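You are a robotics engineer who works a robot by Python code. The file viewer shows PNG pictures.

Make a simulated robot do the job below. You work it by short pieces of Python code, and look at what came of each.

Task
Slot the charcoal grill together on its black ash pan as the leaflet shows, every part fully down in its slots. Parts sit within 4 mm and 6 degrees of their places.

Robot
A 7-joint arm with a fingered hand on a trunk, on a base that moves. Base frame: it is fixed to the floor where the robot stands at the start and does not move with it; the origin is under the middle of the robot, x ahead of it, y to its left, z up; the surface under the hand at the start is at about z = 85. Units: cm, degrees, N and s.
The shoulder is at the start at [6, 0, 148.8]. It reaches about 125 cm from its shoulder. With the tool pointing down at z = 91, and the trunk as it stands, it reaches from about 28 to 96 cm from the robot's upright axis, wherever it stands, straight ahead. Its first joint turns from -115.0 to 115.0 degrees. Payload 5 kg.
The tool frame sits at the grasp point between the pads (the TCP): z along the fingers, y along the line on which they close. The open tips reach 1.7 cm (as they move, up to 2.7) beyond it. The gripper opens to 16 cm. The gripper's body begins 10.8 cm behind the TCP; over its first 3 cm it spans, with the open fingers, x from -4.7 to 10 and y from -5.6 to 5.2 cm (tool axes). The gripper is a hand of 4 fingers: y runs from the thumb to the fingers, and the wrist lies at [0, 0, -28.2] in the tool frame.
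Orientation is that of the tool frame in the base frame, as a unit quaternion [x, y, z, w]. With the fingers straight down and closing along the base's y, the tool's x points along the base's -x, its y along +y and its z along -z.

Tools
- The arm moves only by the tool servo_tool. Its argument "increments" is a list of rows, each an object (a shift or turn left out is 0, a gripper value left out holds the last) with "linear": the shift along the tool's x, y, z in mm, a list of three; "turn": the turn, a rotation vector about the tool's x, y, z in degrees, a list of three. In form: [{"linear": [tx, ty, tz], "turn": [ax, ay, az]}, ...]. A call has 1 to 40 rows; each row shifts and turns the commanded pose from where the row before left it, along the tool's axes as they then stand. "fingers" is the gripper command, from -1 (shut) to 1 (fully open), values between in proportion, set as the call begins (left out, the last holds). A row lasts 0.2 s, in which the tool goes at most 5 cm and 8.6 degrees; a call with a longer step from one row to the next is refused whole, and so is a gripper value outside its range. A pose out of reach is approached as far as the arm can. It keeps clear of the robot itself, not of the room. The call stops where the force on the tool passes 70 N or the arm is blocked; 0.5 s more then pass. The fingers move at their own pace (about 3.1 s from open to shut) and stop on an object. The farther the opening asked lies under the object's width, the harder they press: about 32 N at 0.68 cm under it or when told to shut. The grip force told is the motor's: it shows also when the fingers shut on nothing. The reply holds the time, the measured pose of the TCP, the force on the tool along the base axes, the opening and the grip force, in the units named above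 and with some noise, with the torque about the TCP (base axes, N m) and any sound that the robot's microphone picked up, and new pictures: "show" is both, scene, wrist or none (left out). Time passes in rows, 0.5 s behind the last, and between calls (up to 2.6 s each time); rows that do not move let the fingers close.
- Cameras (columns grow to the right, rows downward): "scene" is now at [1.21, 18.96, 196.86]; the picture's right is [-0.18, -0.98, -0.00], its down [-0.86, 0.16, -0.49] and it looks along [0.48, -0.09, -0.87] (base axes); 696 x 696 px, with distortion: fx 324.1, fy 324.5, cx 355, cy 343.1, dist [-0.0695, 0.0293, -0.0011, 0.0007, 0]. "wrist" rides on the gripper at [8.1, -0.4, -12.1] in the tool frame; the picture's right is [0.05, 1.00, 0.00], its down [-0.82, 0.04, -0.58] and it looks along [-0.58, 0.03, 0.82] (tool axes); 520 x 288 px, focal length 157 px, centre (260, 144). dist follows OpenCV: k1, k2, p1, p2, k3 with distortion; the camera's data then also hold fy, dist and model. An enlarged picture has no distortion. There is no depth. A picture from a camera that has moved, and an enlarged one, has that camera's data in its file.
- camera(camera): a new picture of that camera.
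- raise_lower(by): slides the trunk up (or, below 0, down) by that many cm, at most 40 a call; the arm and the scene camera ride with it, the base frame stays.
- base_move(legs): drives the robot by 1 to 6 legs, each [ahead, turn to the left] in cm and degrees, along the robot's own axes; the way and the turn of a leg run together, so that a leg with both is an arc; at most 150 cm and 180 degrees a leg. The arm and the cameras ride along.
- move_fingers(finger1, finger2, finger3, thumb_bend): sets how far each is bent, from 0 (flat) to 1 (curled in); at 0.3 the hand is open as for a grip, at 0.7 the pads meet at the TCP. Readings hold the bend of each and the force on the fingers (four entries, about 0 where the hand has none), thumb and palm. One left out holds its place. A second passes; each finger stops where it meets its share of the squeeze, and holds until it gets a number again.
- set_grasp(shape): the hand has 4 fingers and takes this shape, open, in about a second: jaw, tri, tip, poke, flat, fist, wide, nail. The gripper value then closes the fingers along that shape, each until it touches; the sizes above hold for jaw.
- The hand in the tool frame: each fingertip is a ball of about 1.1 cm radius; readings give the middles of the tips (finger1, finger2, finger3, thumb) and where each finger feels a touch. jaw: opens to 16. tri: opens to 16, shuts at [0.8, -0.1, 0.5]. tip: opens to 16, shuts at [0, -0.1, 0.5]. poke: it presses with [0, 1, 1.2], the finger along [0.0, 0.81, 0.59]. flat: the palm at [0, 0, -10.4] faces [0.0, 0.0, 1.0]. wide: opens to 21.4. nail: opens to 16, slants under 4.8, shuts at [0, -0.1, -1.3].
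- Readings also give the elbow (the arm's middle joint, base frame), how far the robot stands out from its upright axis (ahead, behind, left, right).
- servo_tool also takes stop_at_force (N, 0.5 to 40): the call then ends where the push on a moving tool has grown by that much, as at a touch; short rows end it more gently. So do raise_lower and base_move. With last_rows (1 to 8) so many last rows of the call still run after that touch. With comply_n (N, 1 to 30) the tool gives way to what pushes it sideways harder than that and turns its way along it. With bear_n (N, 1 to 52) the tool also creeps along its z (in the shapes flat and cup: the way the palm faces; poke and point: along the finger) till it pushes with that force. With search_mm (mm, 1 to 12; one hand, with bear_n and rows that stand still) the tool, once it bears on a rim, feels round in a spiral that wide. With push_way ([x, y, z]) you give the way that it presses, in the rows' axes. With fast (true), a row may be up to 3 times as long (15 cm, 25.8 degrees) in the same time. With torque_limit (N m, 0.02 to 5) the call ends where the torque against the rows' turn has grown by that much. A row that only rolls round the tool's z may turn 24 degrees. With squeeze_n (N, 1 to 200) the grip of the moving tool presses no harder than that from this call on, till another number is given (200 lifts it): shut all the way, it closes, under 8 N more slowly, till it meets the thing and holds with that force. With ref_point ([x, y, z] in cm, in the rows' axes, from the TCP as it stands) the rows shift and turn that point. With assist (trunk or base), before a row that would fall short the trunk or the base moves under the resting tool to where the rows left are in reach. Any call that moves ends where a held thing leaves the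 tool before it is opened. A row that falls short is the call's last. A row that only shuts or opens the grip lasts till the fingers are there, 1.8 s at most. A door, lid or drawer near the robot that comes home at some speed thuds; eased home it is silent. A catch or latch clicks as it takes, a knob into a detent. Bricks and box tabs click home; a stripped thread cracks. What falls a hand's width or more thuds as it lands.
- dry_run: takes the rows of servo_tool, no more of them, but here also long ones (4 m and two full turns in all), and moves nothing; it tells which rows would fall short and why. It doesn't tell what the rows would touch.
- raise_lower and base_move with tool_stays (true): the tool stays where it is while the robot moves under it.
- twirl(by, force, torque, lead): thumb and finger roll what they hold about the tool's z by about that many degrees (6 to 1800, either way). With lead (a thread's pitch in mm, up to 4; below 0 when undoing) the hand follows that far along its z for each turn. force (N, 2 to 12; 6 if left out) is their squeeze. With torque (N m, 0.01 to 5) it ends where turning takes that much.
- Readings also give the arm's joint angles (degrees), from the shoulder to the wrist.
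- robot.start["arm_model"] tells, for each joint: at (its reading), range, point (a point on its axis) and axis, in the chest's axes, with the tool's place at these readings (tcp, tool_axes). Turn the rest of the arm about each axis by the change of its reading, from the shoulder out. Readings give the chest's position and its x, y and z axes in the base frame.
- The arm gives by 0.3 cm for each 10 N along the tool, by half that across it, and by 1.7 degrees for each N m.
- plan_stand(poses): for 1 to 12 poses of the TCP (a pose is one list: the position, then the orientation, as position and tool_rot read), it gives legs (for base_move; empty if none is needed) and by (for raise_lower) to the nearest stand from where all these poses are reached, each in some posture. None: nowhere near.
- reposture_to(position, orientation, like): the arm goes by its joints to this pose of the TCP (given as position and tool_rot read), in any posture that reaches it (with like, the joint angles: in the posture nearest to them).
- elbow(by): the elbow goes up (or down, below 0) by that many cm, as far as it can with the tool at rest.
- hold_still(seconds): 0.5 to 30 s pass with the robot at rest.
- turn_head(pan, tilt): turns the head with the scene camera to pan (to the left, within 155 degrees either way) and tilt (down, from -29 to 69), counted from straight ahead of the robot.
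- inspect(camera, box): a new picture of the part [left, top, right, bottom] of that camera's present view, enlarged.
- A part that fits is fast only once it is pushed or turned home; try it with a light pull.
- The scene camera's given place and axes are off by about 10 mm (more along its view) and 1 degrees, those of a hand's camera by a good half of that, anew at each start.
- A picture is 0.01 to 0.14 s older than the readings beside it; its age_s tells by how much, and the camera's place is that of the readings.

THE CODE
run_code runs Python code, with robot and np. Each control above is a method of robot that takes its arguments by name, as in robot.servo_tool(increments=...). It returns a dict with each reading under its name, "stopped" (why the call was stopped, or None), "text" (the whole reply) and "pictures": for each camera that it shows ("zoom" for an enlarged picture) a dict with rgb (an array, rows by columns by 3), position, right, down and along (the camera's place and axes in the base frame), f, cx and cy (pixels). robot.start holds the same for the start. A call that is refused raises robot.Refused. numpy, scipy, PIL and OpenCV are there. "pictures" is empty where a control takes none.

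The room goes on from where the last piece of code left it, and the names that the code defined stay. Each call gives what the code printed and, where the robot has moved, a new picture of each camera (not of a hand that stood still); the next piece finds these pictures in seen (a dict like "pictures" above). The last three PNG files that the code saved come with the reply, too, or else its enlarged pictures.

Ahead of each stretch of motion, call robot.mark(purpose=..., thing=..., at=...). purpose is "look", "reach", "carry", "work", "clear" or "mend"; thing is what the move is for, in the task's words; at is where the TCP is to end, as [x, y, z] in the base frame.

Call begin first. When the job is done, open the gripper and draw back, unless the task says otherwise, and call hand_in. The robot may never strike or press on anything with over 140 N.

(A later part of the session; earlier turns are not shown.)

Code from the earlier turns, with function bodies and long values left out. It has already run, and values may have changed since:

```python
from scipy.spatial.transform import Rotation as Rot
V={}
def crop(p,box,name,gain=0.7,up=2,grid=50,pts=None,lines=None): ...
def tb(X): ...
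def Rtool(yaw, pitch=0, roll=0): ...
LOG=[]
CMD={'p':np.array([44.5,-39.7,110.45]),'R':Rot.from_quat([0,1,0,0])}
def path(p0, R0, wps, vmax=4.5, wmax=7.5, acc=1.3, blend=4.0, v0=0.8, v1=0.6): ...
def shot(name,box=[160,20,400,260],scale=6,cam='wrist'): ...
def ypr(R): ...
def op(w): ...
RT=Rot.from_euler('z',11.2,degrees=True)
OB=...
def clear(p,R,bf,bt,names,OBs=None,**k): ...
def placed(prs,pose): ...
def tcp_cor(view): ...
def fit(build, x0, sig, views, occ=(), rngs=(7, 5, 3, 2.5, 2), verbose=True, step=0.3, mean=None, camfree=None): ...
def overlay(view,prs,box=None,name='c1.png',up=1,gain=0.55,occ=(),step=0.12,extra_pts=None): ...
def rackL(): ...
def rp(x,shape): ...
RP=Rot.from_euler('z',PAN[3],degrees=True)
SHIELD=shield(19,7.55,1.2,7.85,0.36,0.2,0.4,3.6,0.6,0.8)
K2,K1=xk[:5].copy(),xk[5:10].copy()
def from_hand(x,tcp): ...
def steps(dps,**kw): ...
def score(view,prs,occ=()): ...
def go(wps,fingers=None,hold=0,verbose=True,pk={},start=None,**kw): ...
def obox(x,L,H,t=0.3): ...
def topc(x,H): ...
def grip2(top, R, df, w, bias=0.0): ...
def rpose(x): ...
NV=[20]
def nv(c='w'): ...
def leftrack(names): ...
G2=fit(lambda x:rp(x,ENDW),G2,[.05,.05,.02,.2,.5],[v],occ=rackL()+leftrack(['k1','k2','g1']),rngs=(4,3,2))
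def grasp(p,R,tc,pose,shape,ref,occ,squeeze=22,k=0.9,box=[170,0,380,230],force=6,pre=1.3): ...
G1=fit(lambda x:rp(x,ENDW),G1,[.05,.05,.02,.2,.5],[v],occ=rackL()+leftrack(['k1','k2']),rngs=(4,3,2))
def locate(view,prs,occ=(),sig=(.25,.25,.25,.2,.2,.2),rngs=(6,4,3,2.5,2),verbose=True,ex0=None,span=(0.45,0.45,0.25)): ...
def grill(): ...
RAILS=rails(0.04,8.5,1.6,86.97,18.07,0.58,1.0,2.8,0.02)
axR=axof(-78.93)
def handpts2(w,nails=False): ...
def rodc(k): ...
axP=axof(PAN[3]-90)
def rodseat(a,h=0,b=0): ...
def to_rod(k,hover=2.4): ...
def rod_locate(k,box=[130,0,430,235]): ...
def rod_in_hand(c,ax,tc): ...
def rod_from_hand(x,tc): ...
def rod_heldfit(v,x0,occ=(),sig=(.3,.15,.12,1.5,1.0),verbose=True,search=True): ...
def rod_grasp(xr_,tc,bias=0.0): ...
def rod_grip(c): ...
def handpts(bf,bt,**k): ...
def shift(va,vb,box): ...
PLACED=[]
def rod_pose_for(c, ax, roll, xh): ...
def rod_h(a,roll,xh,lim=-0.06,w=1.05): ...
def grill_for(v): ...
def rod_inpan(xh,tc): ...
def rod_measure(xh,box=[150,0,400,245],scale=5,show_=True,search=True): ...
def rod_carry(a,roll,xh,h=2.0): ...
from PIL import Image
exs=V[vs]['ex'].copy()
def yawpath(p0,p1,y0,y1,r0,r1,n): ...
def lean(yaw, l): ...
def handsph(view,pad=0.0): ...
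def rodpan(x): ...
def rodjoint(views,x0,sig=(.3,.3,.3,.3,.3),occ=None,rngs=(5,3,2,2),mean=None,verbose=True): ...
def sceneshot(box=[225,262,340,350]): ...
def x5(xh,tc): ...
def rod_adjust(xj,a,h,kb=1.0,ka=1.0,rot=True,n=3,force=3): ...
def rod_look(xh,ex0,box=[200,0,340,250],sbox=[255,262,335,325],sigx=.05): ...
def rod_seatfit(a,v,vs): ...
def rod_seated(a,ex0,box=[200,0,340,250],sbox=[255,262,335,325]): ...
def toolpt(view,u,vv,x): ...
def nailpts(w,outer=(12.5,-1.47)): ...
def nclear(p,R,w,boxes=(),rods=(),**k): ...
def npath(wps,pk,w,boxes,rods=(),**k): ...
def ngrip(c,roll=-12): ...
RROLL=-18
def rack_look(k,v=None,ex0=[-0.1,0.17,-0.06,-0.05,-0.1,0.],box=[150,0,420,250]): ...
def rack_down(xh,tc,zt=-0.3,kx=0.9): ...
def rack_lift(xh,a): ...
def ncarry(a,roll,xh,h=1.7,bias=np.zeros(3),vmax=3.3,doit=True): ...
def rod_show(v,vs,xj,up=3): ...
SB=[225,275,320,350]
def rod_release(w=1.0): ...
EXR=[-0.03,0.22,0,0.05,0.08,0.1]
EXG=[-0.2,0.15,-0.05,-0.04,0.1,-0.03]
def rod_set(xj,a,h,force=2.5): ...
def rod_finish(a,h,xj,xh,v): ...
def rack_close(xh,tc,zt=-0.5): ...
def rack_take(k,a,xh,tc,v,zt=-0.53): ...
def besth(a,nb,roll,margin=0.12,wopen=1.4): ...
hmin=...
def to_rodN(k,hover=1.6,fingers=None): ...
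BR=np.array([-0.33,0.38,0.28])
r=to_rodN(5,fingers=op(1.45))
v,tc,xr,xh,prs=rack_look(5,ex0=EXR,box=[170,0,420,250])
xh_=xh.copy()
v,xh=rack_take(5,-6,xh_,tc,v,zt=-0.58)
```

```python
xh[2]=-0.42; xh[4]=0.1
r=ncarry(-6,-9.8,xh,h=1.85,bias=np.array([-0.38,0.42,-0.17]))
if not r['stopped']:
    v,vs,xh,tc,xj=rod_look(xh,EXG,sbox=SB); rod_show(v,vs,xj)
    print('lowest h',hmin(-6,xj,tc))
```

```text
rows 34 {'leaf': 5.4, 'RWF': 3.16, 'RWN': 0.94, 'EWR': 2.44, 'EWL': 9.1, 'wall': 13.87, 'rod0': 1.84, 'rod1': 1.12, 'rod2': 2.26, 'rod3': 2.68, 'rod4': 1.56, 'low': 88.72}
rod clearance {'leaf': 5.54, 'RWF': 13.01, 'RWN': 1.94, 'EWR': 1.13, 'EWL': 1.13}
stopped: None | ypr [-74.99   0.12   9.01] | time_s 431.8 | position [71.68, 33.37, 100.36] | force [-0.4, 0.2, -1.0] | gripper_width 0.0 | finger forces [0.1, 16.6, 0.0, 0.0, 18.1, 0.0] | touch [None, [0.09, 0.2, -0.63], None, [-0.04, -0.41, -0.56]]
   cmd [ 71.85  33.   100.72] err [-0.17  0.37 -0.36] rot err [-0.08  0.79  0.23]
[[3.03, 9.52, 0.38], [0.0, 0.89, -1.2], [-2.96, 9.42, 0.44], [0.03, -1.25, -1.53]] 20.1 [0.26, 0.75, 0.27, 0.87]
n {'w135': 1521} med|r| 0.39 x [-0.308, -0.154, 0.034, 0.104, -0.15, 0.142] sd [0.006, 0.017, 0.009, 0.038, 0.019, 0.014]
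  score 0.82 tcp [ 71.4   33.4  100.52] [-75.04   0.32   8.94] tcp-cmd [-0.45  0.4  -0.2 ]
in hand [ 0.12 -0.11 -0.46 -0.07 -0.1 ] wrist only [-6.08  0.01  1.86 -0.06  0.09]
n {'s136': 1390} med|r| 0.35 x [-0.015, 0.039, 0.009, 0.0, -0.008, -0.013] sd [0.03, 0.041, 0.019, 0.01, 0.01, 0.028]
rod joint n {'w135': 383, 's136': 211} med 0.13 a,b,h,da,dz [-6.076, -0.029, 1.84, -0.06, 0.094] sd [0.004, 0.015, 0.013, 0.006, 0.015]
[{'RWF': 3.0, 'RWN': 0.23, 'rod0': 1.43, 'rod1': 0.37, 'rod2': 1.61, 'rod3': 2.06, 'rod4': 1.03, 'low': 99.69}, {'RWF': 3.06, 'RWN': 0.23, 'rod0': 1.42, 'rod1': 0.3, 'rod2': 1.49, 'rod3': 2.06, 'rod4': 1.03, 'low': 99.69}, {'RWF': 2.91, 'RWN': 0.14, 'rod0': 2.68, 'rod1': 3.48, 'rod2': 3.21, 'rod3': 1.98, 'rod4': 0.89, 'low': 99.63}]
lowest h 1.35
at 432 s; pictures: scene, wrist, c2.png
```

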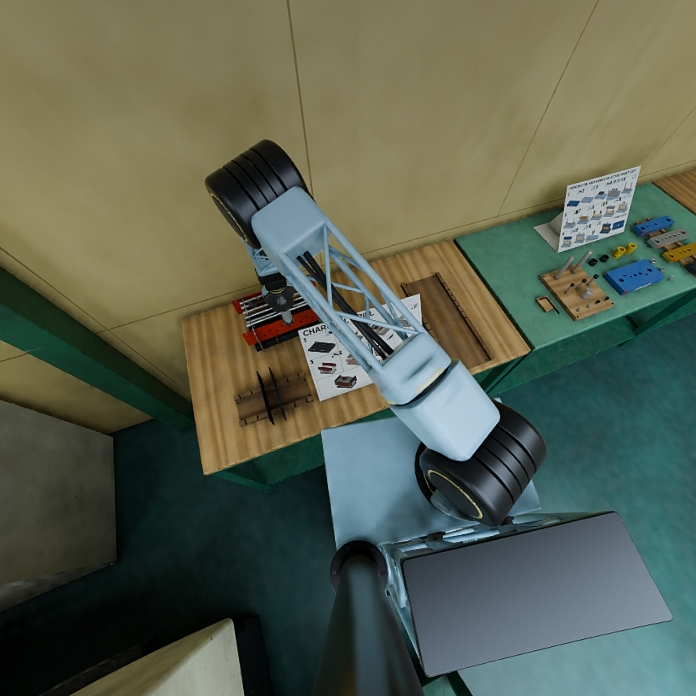

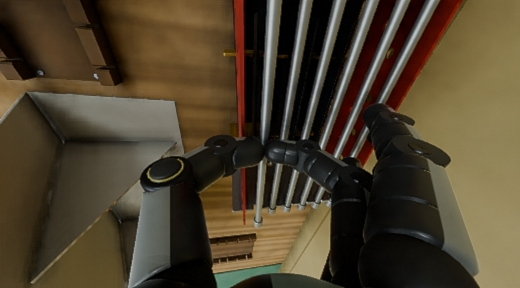

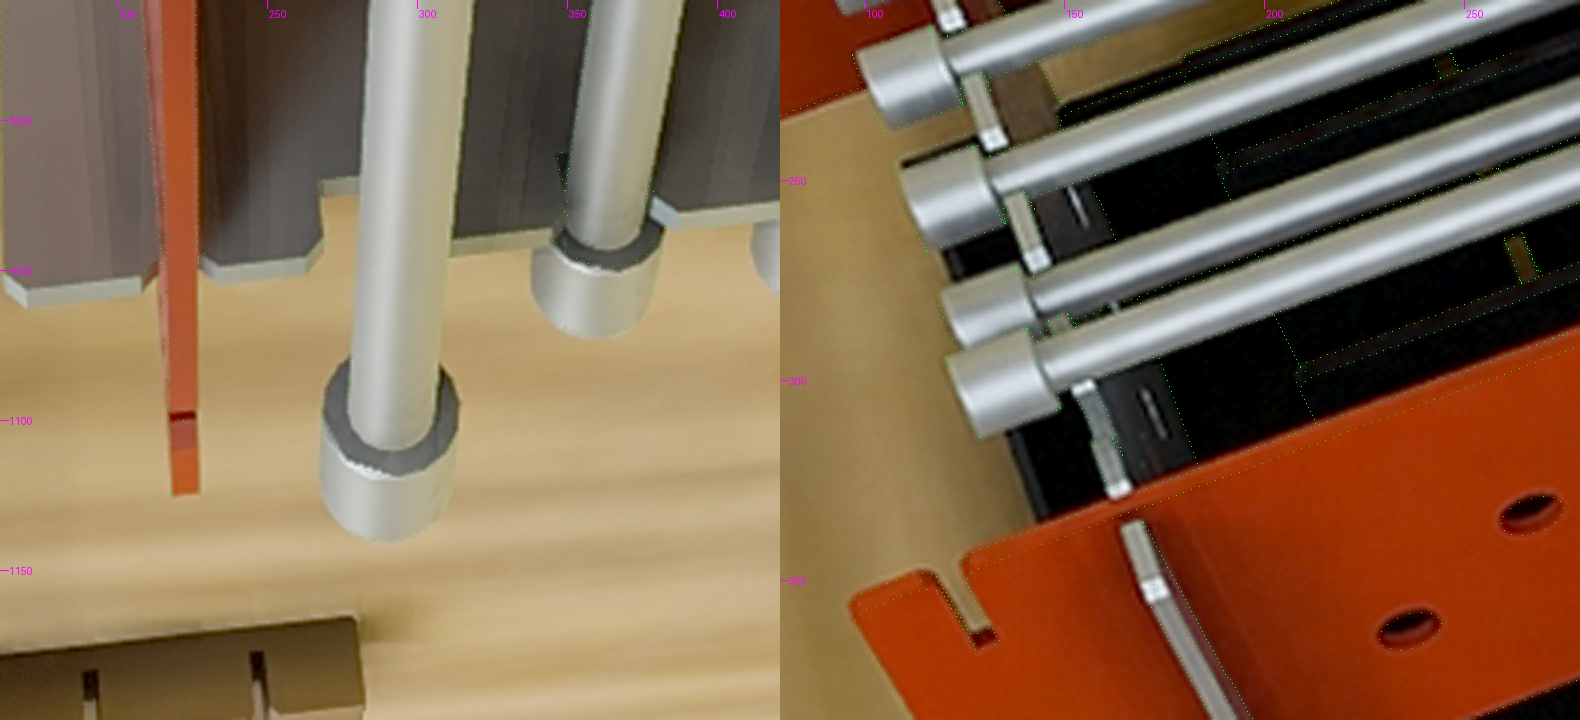

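```python
r=rod_adjust(xj,-6.02,1.25)
v,vs,xh,tc,xj=rod_look(xh,V[v]['ex'],sbox=SB); rod_show(v,vs,xj)
```

```text
stopped: None | ypr [-75.19  -0.26   8.88] | time_s 432.8 | position [71.59, 33.47, 99.95] | force [0.7, -0.4, -1.7] | gripper_width 0.0 | finger forces [0.0, 16.7, 0.0, 0.0, 18.1, 0.0] | touch [None, [-0.01, 0.21, -0.57], None, [0.04, -0.37, -0.62]]
   cmd [ 71.9   33.04 100.13] err [-0.31  0.43 -0.18] rot err [-0.19  0.9   0.29]
n {'w137': 1539} med|r| 0.43 x [-0.154, 0.147, -0.022, 0.053, -0.029, 0.089] sd [0.006, 0.017, 0.01, 0.039, 0.02, 0.014]
  score 0.82 tcp [ 71.39  33.4  100.05] [-75.05  -0.15   8.74] tcp-cmd [-0.51  0.36 -0.08]
in hand [ 0.12 -0.11 -0.45 -0.07 -0.08] wrist only [-6.09  0.02  1.39 -0.06 -0.02]
n {'s138': 1356} med|r| 0.34 x [0.0, 0.02, 0.009, 0.001, -0.008, -0.008] sd [0.031, 0.041, 0.019, 0.01, 0.01, 0.028]
rod joint n {'w137': 383, 's138': 208} med 0.12 a,b,h,da,dz [-6.09, -0.028, 1.379, -0.061, -0.0] sd [0.004, 0.015, 0.013, 0.006, 0.015]
at 433 s; pictures: scene, wrist, c1.png
```

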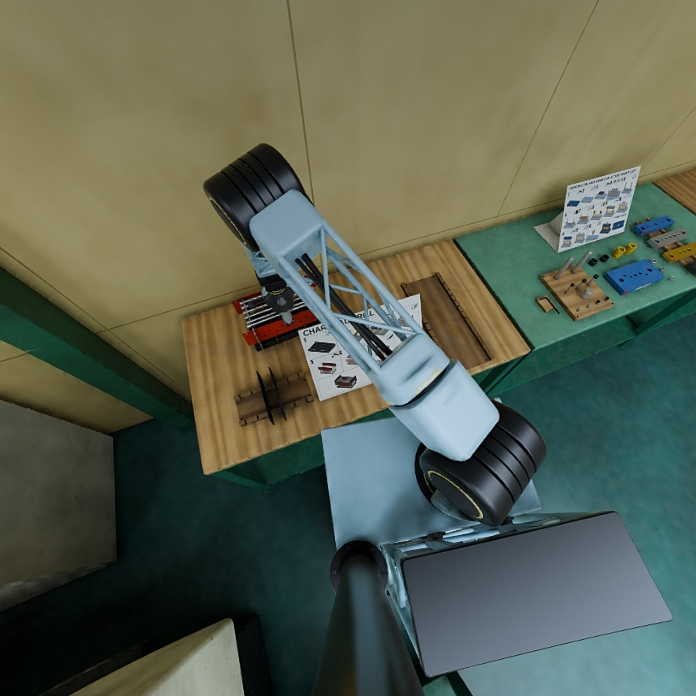

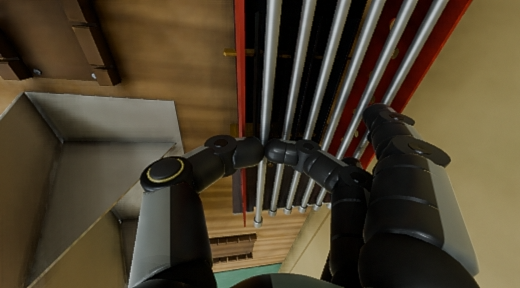

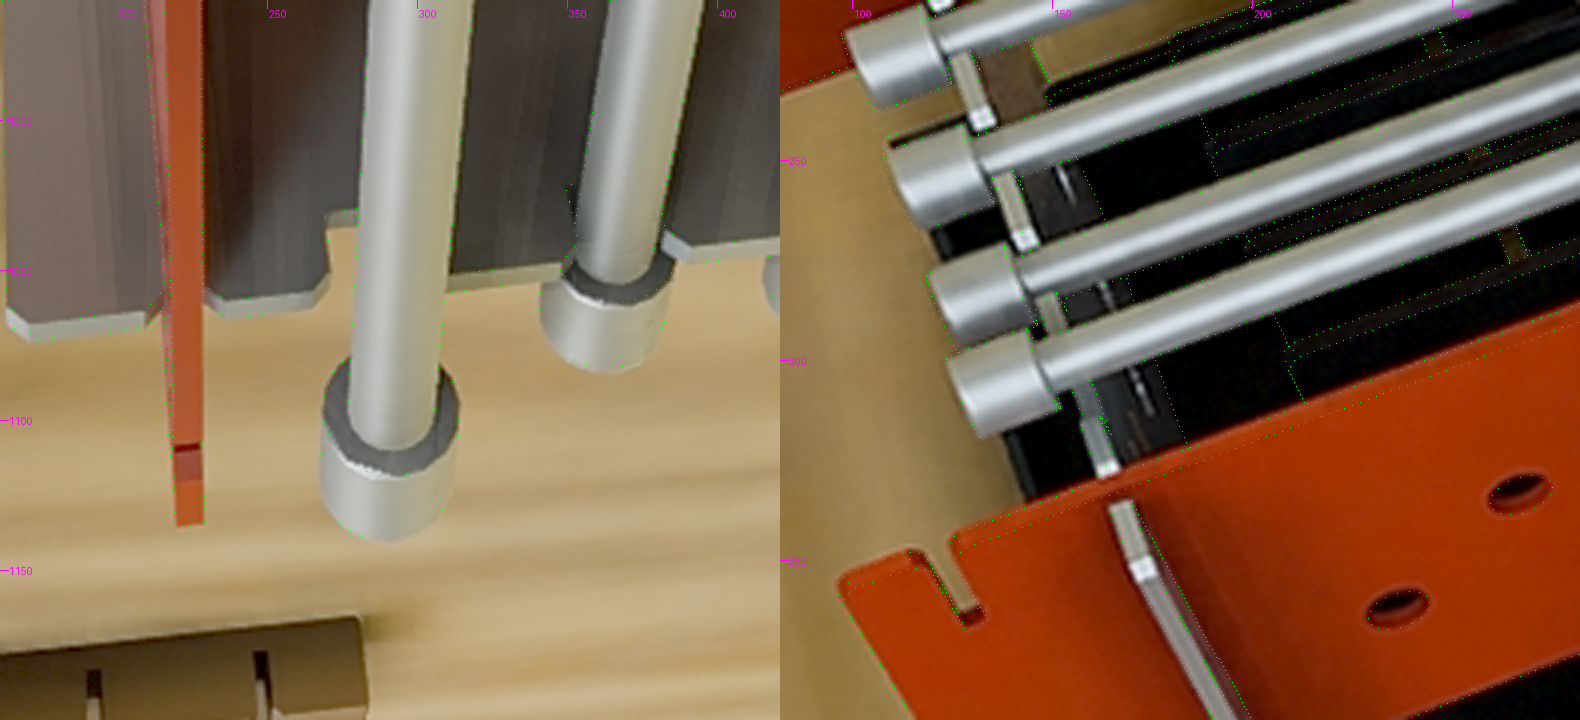

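```python
rod_release(0.9); v,vs,tc,xj=rod_seated(-6,V[v]['ex'],sbox=SB)
```

```text
stopped: None | ypr [-75.19  -0.26   8.88] | time_s 434.6 | position [71.6, 33.49, 99.94] | force [0.6, 0.3, 0.7] | gripper_width 0.95 | finger forces [0.1, 0.0, 0.0, 0.1, 0.1, 0.0]
[[3.05, 12.26, -1.35], [0.02, 1.55, -1.11], [-2.97, 12.35, -1.47], [0.03, -1.67, -1.4]]
n {'w139': 1625} med|r| 0.41 x [-0.16, 0.154, -0.018, 0.041, -0.04, 0.084] sd [0.006, 0.017, 0.01, 0.038, 0.02, 0.013]
  score 0.83 tcp [ 71.39  33.42 100.05] [-75.05  -0.16   8.76] tcp-cmd [-0.51  0.37 -0.08]
n {'s140': 1346} med|r| 0.37 x [-0.014, 0.03, 0.007, 0.0, -0.008, -0.007] sd [0.031, 0.041, 0.019, 0.01, 0.01, 0.028]
rod joint n {'w139': 392, 's140': 217} med 0.13 a,b,h,da,dz [-6.036, -0.011, 0.068, 0.019, 0.045] sd [0.004, 0.016, 0.013, 0.006, 0.016]
scores [1.93, 1.35, 1.9]
at 435 s; pictures: scene, wrist, c3.png
```

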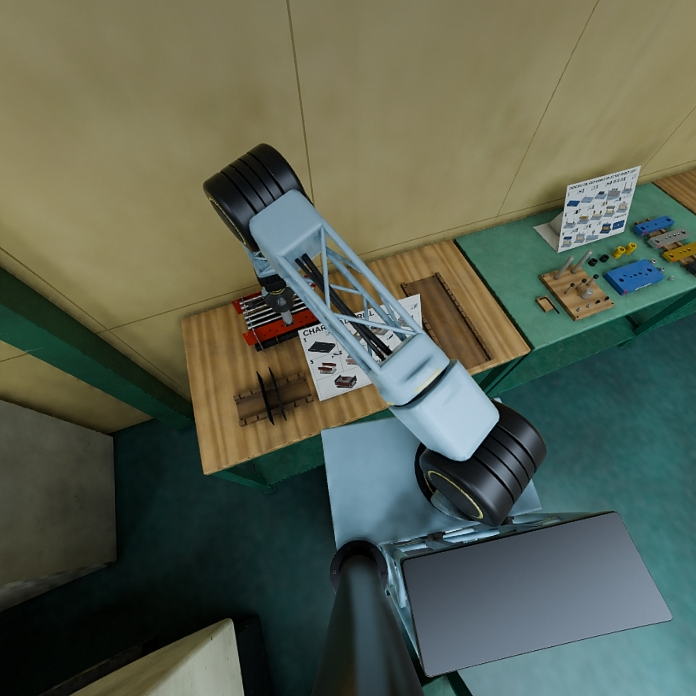

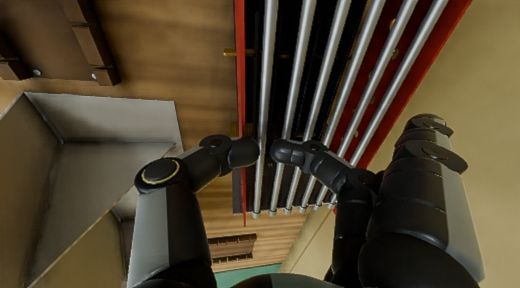

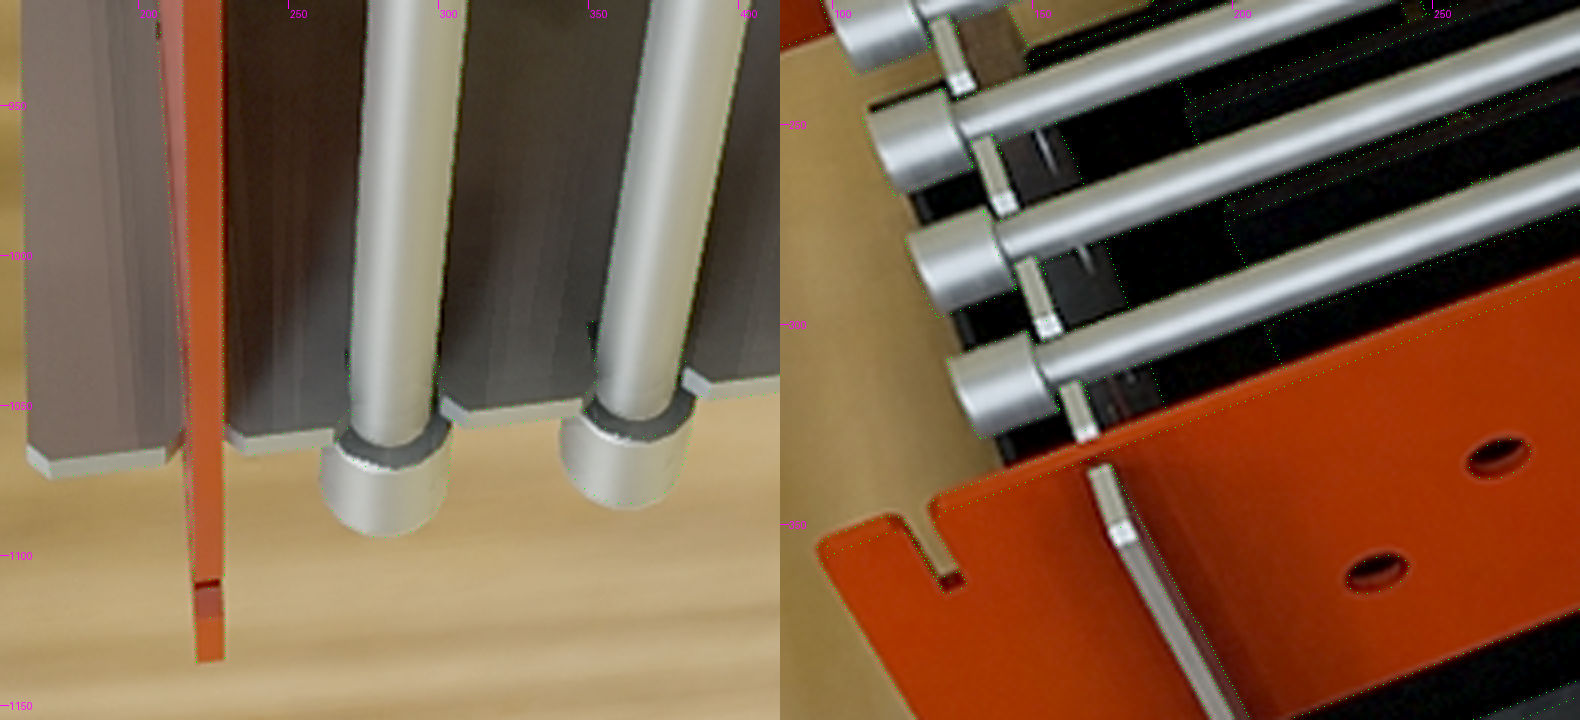

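```python
PLACED.append(-6.0)
print('K1',K1,'K2',K2,'G1',G1,'G2',G2)
for i,l in enumerate(LOG):
    rd=l[2]; p=np.array(rd['position'])
    if 'tool_rot' in rd and abs(ypr(Rot.from_quat(rd['tool_rot']))[0]-12)<8 and rd['time_s']>130:
        print(i,l[0],l[1],rd['time_s'],np.round(tb(p),2),np.round(ypr(Rot.from_quat(rd['tool_rot'])),1),rd['gripper_width'],rd['finger forces'][:3],rd['force'])
vs2=nv('s'); shot(vs2,[228,362,322,432],6,'scene'); V[vs2]['ex']=exs.copy()
overlay(vs2,leftrack(['k1','k2'])+rackL() if False else leftrack(['k1','k2']),box=[0,0,564,420],up=2.4,name='c1.png',gain=0.45)
```

```text
K1 [44.27 44.28 85.49 11.04  0.19] K2 [45.14 39.86 85.48 11.05  0.07] G1 [42.57 53.07 85.44 11.08 -1.93] G2 [43.43 48.69 85.44 11.06 -1.71]
55 {'fingers': -0.86875} 22 158.4 [ 52.47  39.77 101.95] [10.9 -0.1  6. ] 1.0 [0.0, 0.1, 0.0] [-0.1, -0.5, 0.0]
56 {'stop_at_force': 6} 7 160.2 [52.4  39.8  98.66] [10.9  0.   5.9] 1.0 [0.0, 0.1, 0.0] [-0.5, 0.0, 0.0]
57 {'fingers': -1, 'squeeze_n': 200} 1 162.1 [52.35 39.82 98.5 ] [10.9  0.   6. ] 0.0 [9.3, 9.5, 9.5] [-0.2, -0.2, -1.9]
58 {} 5 164.2 [ 52.21  39.89 102.68] [10.9 -0.1  6. ] 0.0 [9.1, 9.4, 9.4] [0.2, 0.5, -5.2]
59 {} 29 170.1 [ 83.56   6.84 102.75] [14.5  0.3  7.7] 0.0 [9.6, 9.7, 9.4] [0.4, -0.1, -5.2]
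60 {'stop_at_force': 7} 12 172.9 [83.6   6.71 98.51] [14.5 -0.2  8.5] 0.0 [8.6, 9.9, 10.0] [0.9, 0.5, -4.9]
61 {'fingers': -0.825} 2 174.2 [83.62  6.72 98.49] [14.5 -0.2  8.5] 1.43 [0.1, 0.0, 0.0] [-0.2, 0.5, 0.2]
62 {} 22 178.8 [ 52.43  44.23 101.5 ] [11.  -0.1  6. ] 1.43 [0.0, 0.1, 0.1] [-0.2, 0.8, 0.8]
63 {'stop_at_force': 6} 7 180.8 [52.33 44.53 98.89] [11.  -0.1  6. ] 1.43 [0.0, 0.1, 0.1] [0.7, 0.3, -0.6]
64 {'fingers': -1, 'squeeze_n': 200} 1 182.4 [52.41 44.44 98.75] [11.  -0.1  6. ] 0.01 [8.7, 9.5, 9.7] [0.4, -0.8, 0.1]
65 {} 24 187.7 [ 82.16  31.94 102.88] [14.5  0.   8. ] 0.01 [8.8, 9.4, 9.7] [0.6, -0.4, -6.3]
66 {'stop_at_force': 7} 12 190.5 [82.09 31.74 98.75] [15.7  0.2  8.7] 0.01 [9.2, 9.7, 9.8] [-1.0, -0.2, -3.5]
67 {'fingers': -0.875} 2 192.7 [82.06 31.77 98.57] [15.7  0.2  8.6] 0.92 [0.0, 0.1, 0.0] [-0.1, -0.4, -0.5]
at 435 s; pictures: c1.png
```

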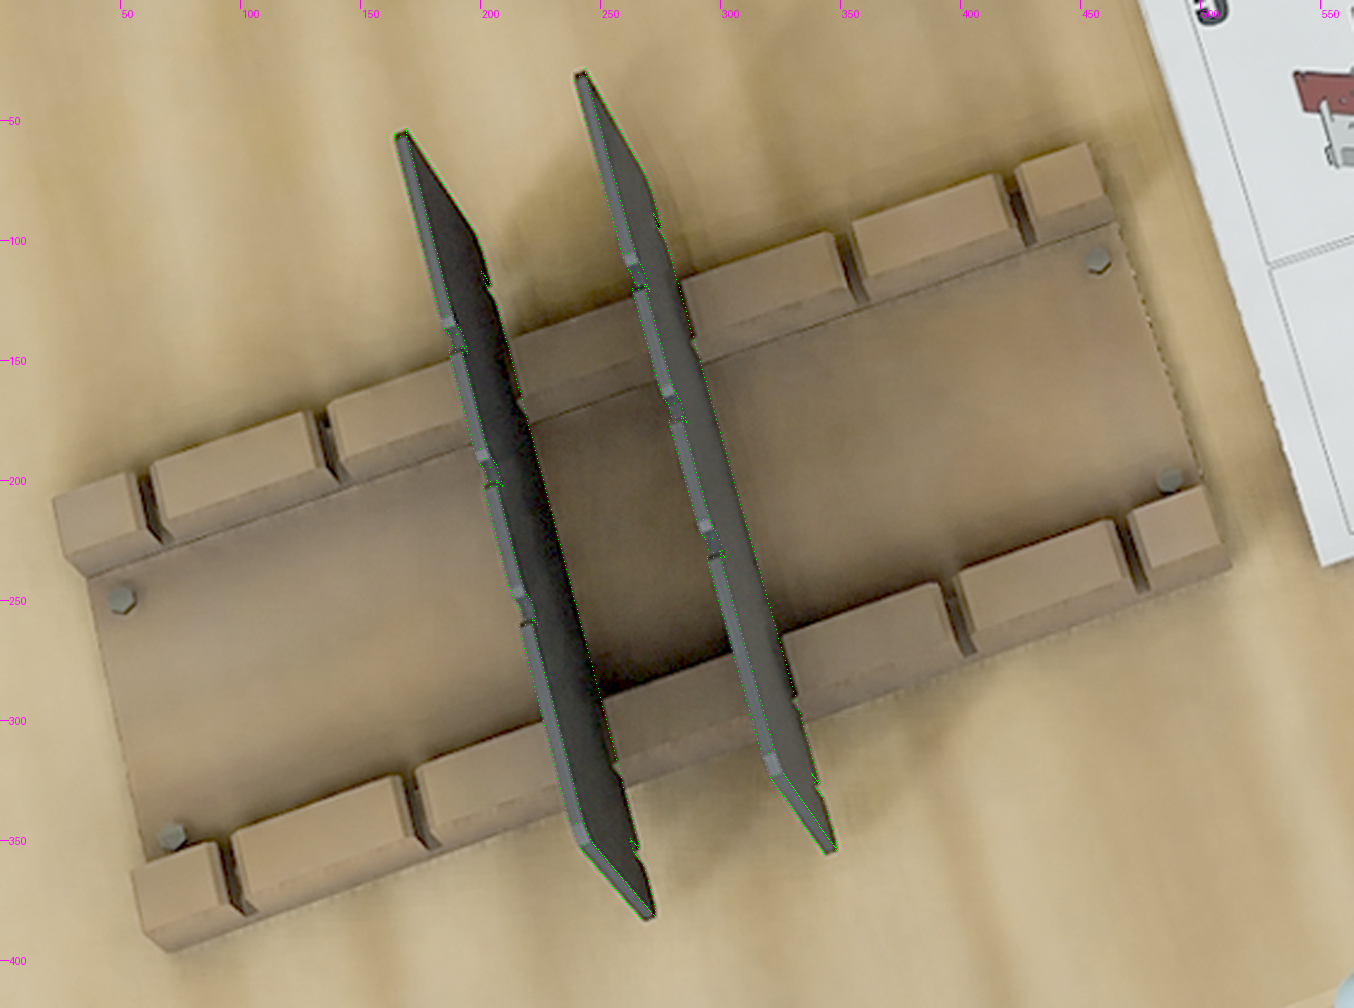

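```python
print([ (q['P'][:,1].min(),q['P'][:,1].max(),q['t']) for q in SHIELD]); HS=SHIELD[0]['P'][:,1].max()
OB['k1']=obox(K1,19,HS); OB['k2']=obox(K2,19,HS)
for roll in (-6,-7.5,-9):
    for df in (1.3,1.45,1.6):
        R=Rtool(11.1,0,roll); p,bf,bt,gap,dz=grip2(topc(K2,HS),R,df,1.0)
        print(roll,df,np.round(tb(p),2),'gap %.2f dz %.2f'%(gap,dz),clear(p,R,bf,bt,['k1','k2','leaf']))
print(np.round(SHIELD[0]['P'],2).tolist())
vl=nv('s'); shot(vl,[298,335,428,402],6,'scene'); crop(V[vl],[0,0,780,400],'c1.png',gain=1.0,up=2,grid=0)
```

```text
[(np.float64(0.0), np.float64(7.55), 0.3)]
-6 1.3 [52.04 30.2  92.17] gap 0.65 dz 0.15 {'k1': 0.07, 'k2': 0.31, 'leaf': 5.94}
-6 1.45 [52.04 30.2  92.02] gap 0.65 dz 0.15 {'k1': 0.02, 'k2': 0.31, 'leaf': 5.94}
-6 1.6 [52.04 30.2  91.87] gap 0.65 dz 0.15 {'k1': -0.01, 'k2': 0.31, 'leaf': 5.94}
-7.5 1.3 [52.04 30.19 92.13] gap 0.64 dz 0.24 {'k1': 0.13, 'k2': 0.3, 'leaf': 5.81}
-7.5 1.45 [52.04 30.19 91.98] gap 0.64 dz 0.24 {'k1': 0.08, 'k2': 0.3, 'leaf': 5.81}
-7.5 1.6 [52.04 30.19 91.83] gap 0.64 dz 0.24 {'k1': 0.04, 'k2': 0.3, 'leaf': 5.81}
-9 1.3 [52.04 30.17 92.09] gap 0.64 dz 0.33 {'k1': 0.19, 'k2': 0.29, 'leaf': 5.68}
-9 1.45 [52.04 30.17 91.94] gap 0.64 dz 0.33 {'k1': 0.14, 'k2': 0.29, 'leaf': 5.66}
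-9 1.6 [52.04 30.17 91.79] gap 0.64 dz 0.33 {'k1': 0.1, 'k2': 0.29, 'leaf': 5.64}
[[-9.5, 0.4], [-9.1, 0.0], [-8.23, 0.0], [-8.03, 0.2], [-8.03, 1.2], [-7.67, 1.2], [-7.67, 0.2], [-7.47, 0.0], [7.47, 0.0], [7.67, 0.2], [7.67, 1.2], [8.03, 1.2], [8.03, 0.2], [8.23, 0.0], [9.1, 0.0], [9.5, 0.4], [9.5, 7.15], [9.1, 7.55], [4.1, 7.55], [3.9, 7.35], [3.9, 6.75], [3.3, 6.75], [3.3, 7.35], [3.1, 7.55], [0.5, 7.55], [0.3, 7.35], [0.3, 6.75], [-0.3, 6.75], [-0.3, 7.35], [-0.5, 7.55], [-3.1, 7.55], [-3.3, 7.35], [-3.3, 6.75], [-3.9, 6.75], [-3.9, 7.35], [-4.1, 7.55], [-9.1, 7.55], [-9.5, 7.15]]
at 435 s; pictures: c1.png
```

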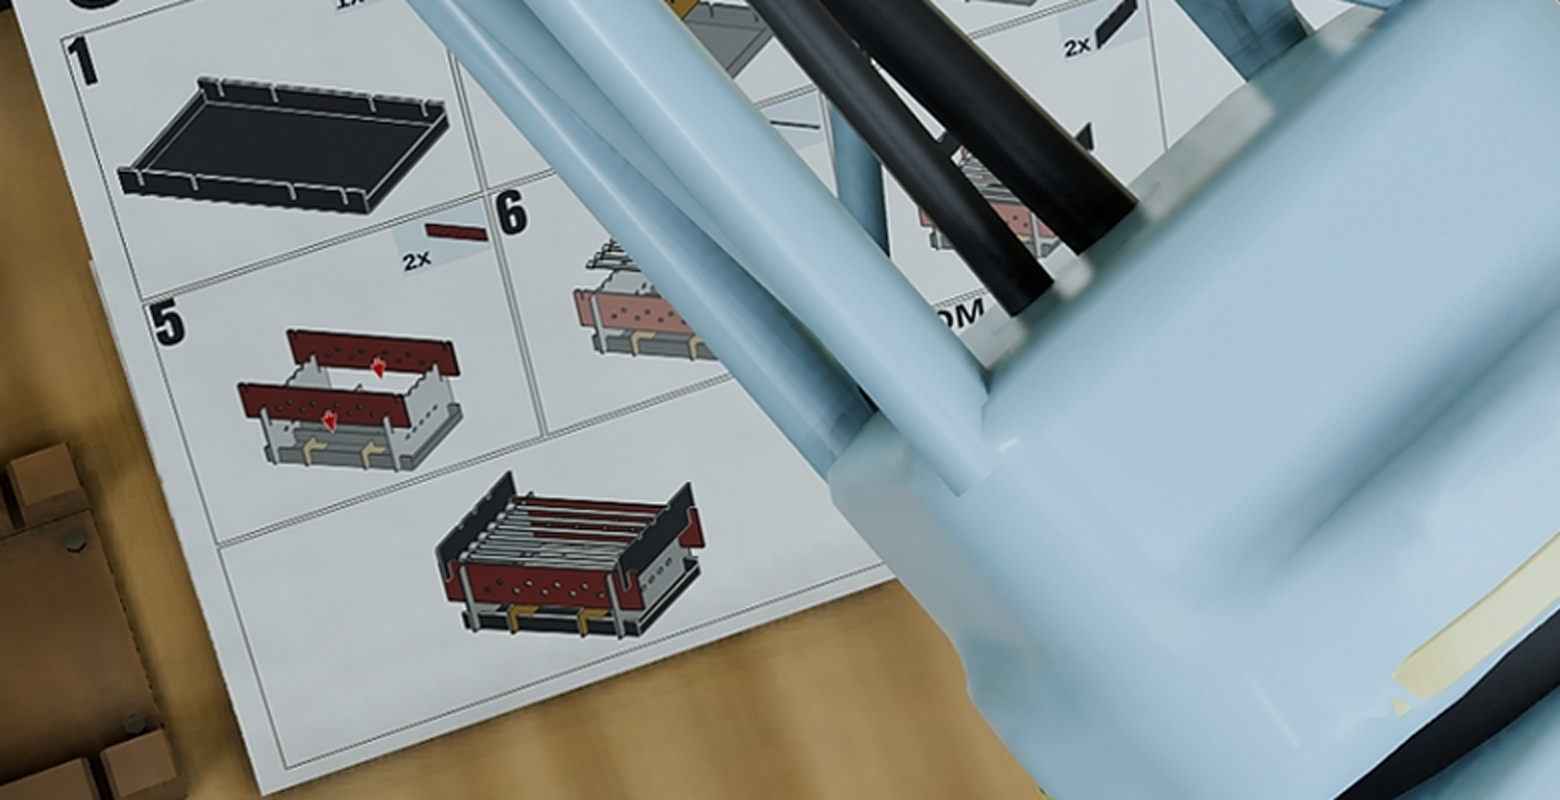

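```python
RS=Rtool(11.1,0,-8.5); pS,bf,bt,gap,dz=grip2(topc(K2,HS),RS,1.45,1.0,bias=0.08)
BL=np.array([-0.1,0.1,0.1])
P=CMD['p']; P1=np.array([P[0],P[1],103.6]); hov=pS+[0,0,3.6]
wps=[(RT.apply([70,25,104.2]),Rtool(-42,0,-8.5)),(RT.apply([55,30.2,101]),Rtool(2,0,-8.5)),(hov,RS)]
pk=dict(vmax=3.0,wmax=7.0,acc=0.6,v0=0.6,v1=0.3,blend=[6,2.5])
ps,Rs=path(P1,CMD['R'],wps,**pk); n=len(ps); cs=[]
for i,(p_,R_) in enumerate(zip(ps,Rs)):
    b_=min(0.665,0.3+0.4*max(0,(i*0.2-0.3))/3.1); cs.append(clear(p_,R_,b_,b_,['leaf','k1','k2','RWN','EWL','RWF']))
print(n,{k:min(c[k] for c in cs) for k in cs[0]},clear(P1,CMD['R'],0.3,0.3,['leaf','RWN','RWF']))
assert min(c['leaf'] for c in cs)>2.5 and min(c['k2'] for c in cs)>0.5 and min(c['EWL'] for c in cs)>0.5
robot.mark(purpose='reach',thing='shield',at=[float(x) for x in pS])
r=go([(P1,CMD['R'])],pk=dict(vmax=1.5,acc=0.6,v0=0.6,v1=0.6))
r=robot.set_grasp(shape='jaw'); last=r; LOG.append(({},0,{k:v_ for k,v_ in r.items() if k!='pictures'})); print(r['fingertips'],r['stopped'])
r=go(wps,fingers=op(1.05),pk=pk,hold=1); print(r['fingertips'])
v=nv(); shot(v,[150,0,400,250],5); Image.fromarray(V[v]['rgb']).save('c2.png')
```

```text
18 {'leaf': 3.09, 'k1': 2.24, 'k2': 1.19, 'RWN': 2.27, 'EWL': 2.35, 'RWF': 5.34} {'leaf': 7.62, 'RWN': 5.45, 'RWF': 5.1}
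stopped: None | ypr [-75.19  -0.26   8.88] | time_s 435.9 | position [71.71, 33.51, 103.51] | force [0.1, 0.4, 0.4] | gripper_width 0.95 | finger forces [0.0, 0.0, 0.0, 0.0, 0.1, 0.0]
   cmd [ 71.9   33.04 103.6 ] err [-0.19  0.47 -0.09] rot err [-0.19  0.9   0.29]
[[3.04, 8.94, 0.88], [0.06, 8.91, 0.76], [-2.98, 9.05, 0.62], [0.0, -8.8, 0.57]] None
stopped: None | ypr [11.09  0.69  8.36] | time_s 440.9 | position [44.8, 40.25, 95.54] | force [-0.7, 0.2, -0.3] | gripper_width 1.05 | finger forces [0.0, 0.1, 0.0, 0.0, 0.0, 0.0]
   cmd [45.17 39.67 95.55] err [-0.37  0.58 -0.01] rot err [-0.27  0.65 -0.  ]
[[3.05, 1.69, 0.53], [-0.05, 1.52, 0.71], [-3.0, 1.6, 0.64], [0.04, -1.79, 0.4]]
at 441 s; pictures: scene, wrist, c2.png
```

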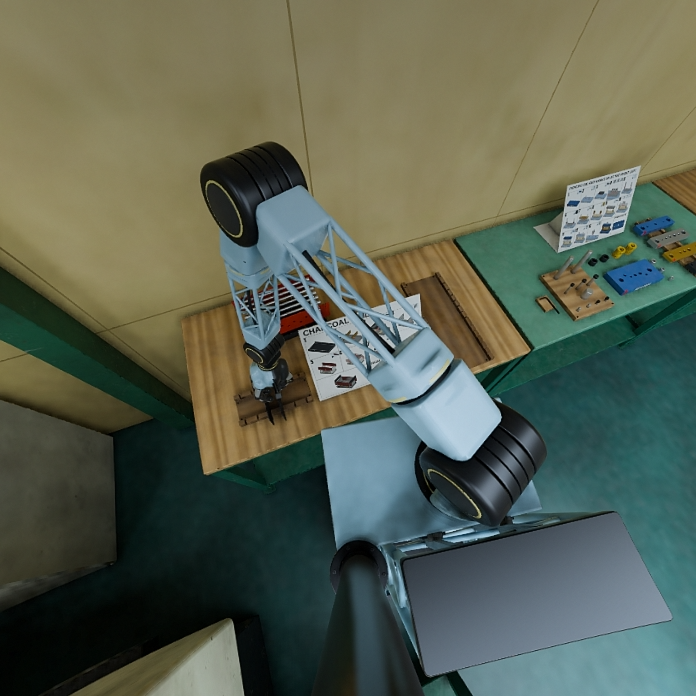

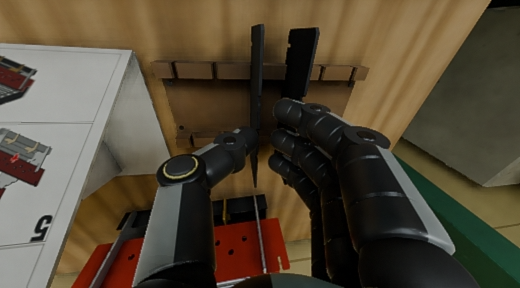

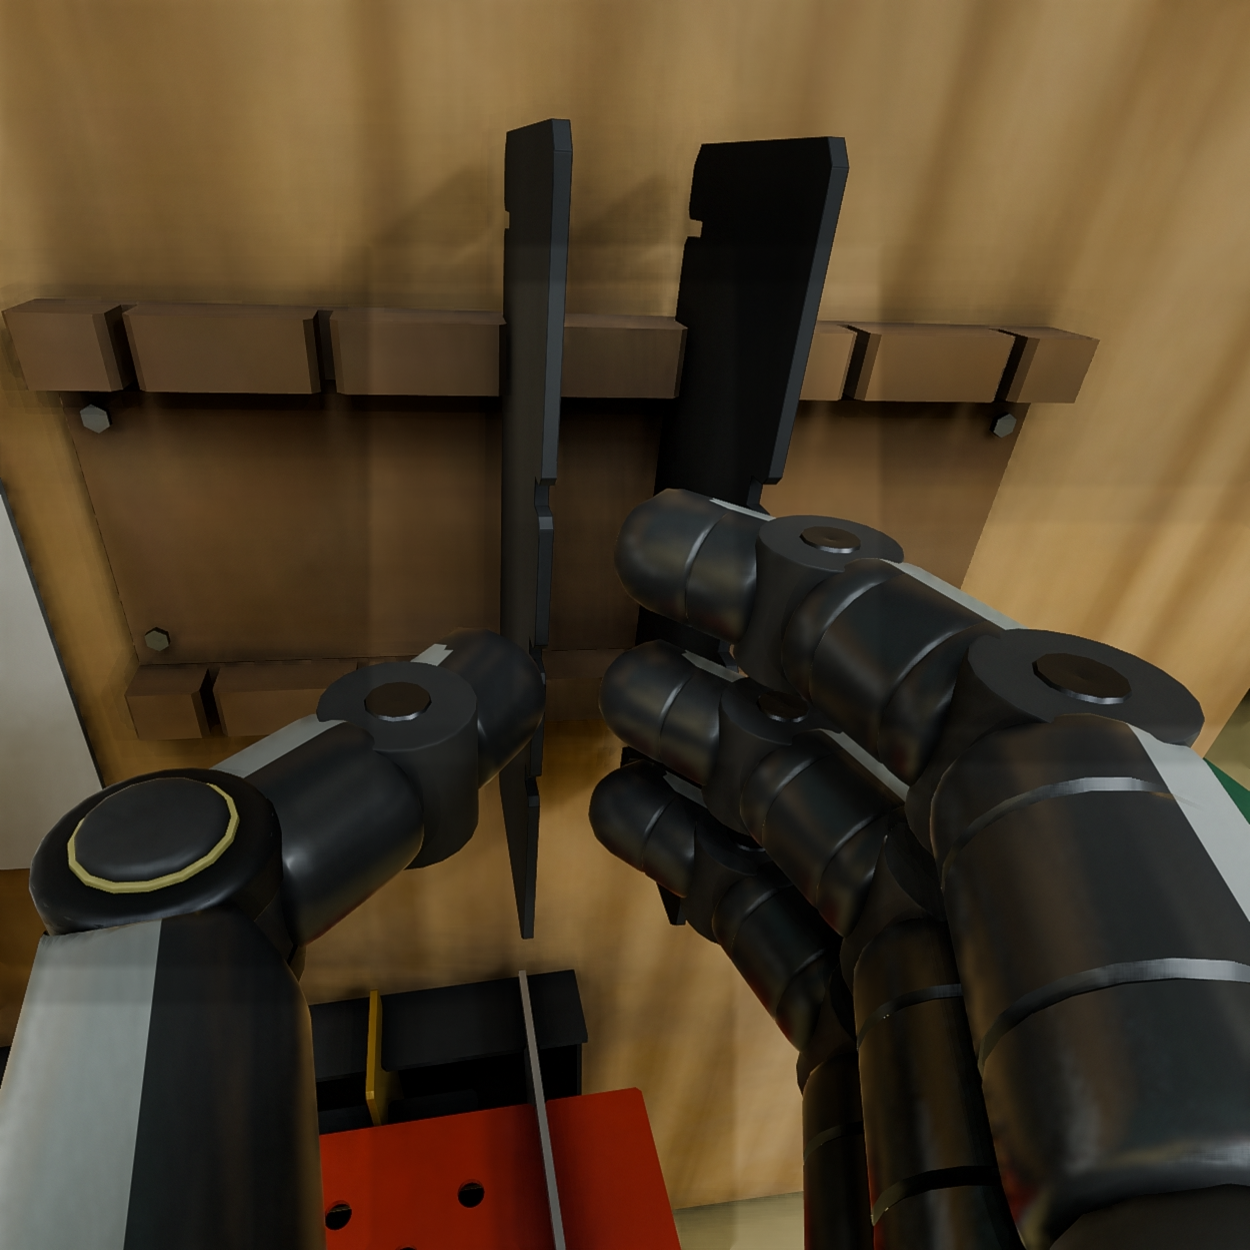

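```python
Gall=grill_for(v)
tc=locate(v,leftrack(['k1','k2'])+grill(),occ=rackL(),span=(0.5,0.5,0.33)); print(V[v]['ex'])
x2=fit(lambda x:rp(x,SHIELD),K2,[.15,.1,.03,.4,1.0],[v],occ=rackL()+leftrack(['k1']),rngs=(6,4,3,2)); print('score',score(v,rp(x2,SHIELD),rackL()),'top shift',tb(topc(x2,HS)-topc(K2,HS)))
x1=fit(lambda x:rp(x,SHIELD),K1,[.15,.1,.03,.4,1.0],[v],occ=rackL()+leftrack(['k2']),rngs=(6,4,3,2)); print('top shift',tb(topc(x1,HS)-topc(K1,HS)))
overlay(v,rp(x1,SHIELD)+rp(x2,SHIELD)+grill(),occ=rackL(),box=[300,80,900,1250],up=1.1,gain=0.45)
```

```text
n {'w143': 735} med|r| 0.33 x [-0.119, -0.198, -0.033, 0.021, 0.026, 0.07] sd [0.012, 0.012, 0.016, 0.04, 0.031, 0.014]
  score 0.88 tcp [44.6  39.99 95.69] [11.09  0.82  8.21] tcp-cmd [-0.58  0.31  0.14]
[-0.12 -0.2  -0.03  0.02  0.03  0.07]
n {'w143': 196} med|r| 0.32 x [45.137, 39.853, 85.464, 11.072, 0.032] sd [0.006, 0.007, 0.02, 0.033, 0.065]
score 0.8748122028285948 top shift [ 0.    0.   -0.02]
n {'w143': 117} med|r| 0.24 x [44.268, 44.285, 85.47, 11.074, 0.152] sd [0.005, 0.011, 0.022, 0.057, 0.085]
top shift [-0.    0.01 -0.02]
at 441 s; pictures: c1.png
```

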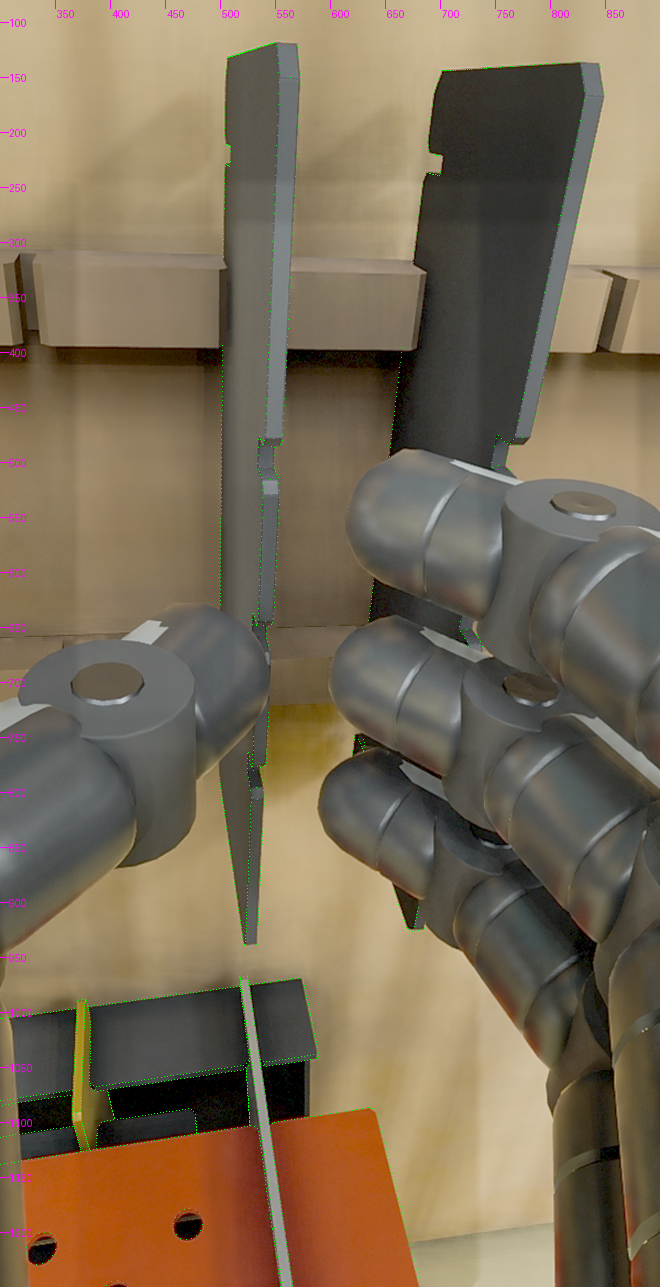

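```python
K2=x2; K1=x1; OB['k1']=obox(K1,19,HS); OB['k2']=obox(K2,19,HS)
pS,bf,bt,gap,dz=grip2(topc(K2,HS),RS,1.45,1.05,bias=0.08)
xh=grasp(pS,RS,tc,rpose(K2),SHIELD,leftrack(['k1'])+grill(),rackL(),squeeze=200,k=0.9,box=[170,0,400,250],force=6,pre=2.4)
print(last['fingertips'],last.get('touch'))
v='w%d'%NV[0]
if xh is not None: overlay(v,placed(SHIELD,from_hand(xh,tcp_cor(v)))+leftrack(['k1']),occ=rackL(),box=[200,0,900,1150],up=1.1,gain=0.45)
```

```text
stopped: None | ypr [11.05  0.09  8.65] | time_s 443.1 | position [45.3, 39.73, 91.91] | force [-0.3, 0.6, 0.6] | gripper_width 1.05 | finger forces [0.1, 0.0, 0.1, 0.0, 0.1, 0.0]
   cmd [45.69 39.42 91.8 ] err [-0.39  0.31  0.11] rot err [-0.09  0.49 -0.05]
stopped: None | ypr [11.05  0.09  8.65] | time_s 444.5 | position [45.36, 39.82, 91.87] | force [-0.3, -0.3, -0.2] | gripper_width 0.0 | finger forces [8.8, 9.4, 9.4, 0.1, 27.7, 0.0] | touch [[2.98, 0.17, 0.46], [-0.08, 0.16, 0.53], [-3.06, 0.16, 0.42], [0.0, -0.24, 0.37]]
n {'w144': 447} med|r| 0.36 x [-0.128, -0.152, 0.051, -0.125, 0.035, 0.071] sd [0.016, 0.019, 0.018, 0.057, 0.039, 0.024]
  score 0.84 tcp [45.21 39.7  91.97] [11.09  0.28  8.44] tcp-cmd [-0.48  0.29  0.17]
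in hand from rack pose [ 0.01 -0.79  6.46  0.02 -0.28 -8.41]
n {'w144': 223} med|r| 0.38 x [0.012, -0.784, 6.465, -0.239, -0.194, -7.366] sd [0.006, 0.006, 0.013, 0.026, 0.073, 0.054]
score 0.92
[[2.94, 0.91, 0.56], [-0.01, 0.95, 0.57], [-3.0, 0.86, 0.67], [-0.01, -1.14, 0.35]] [[2.98, 0.17, 0.46], [-0.08, 0.16, 0.53], [-3.06, 0.16, 0.42], [0.0, -0.24, 0.37]]
at 444 s; pictures: scene, wrist, c1.png
```

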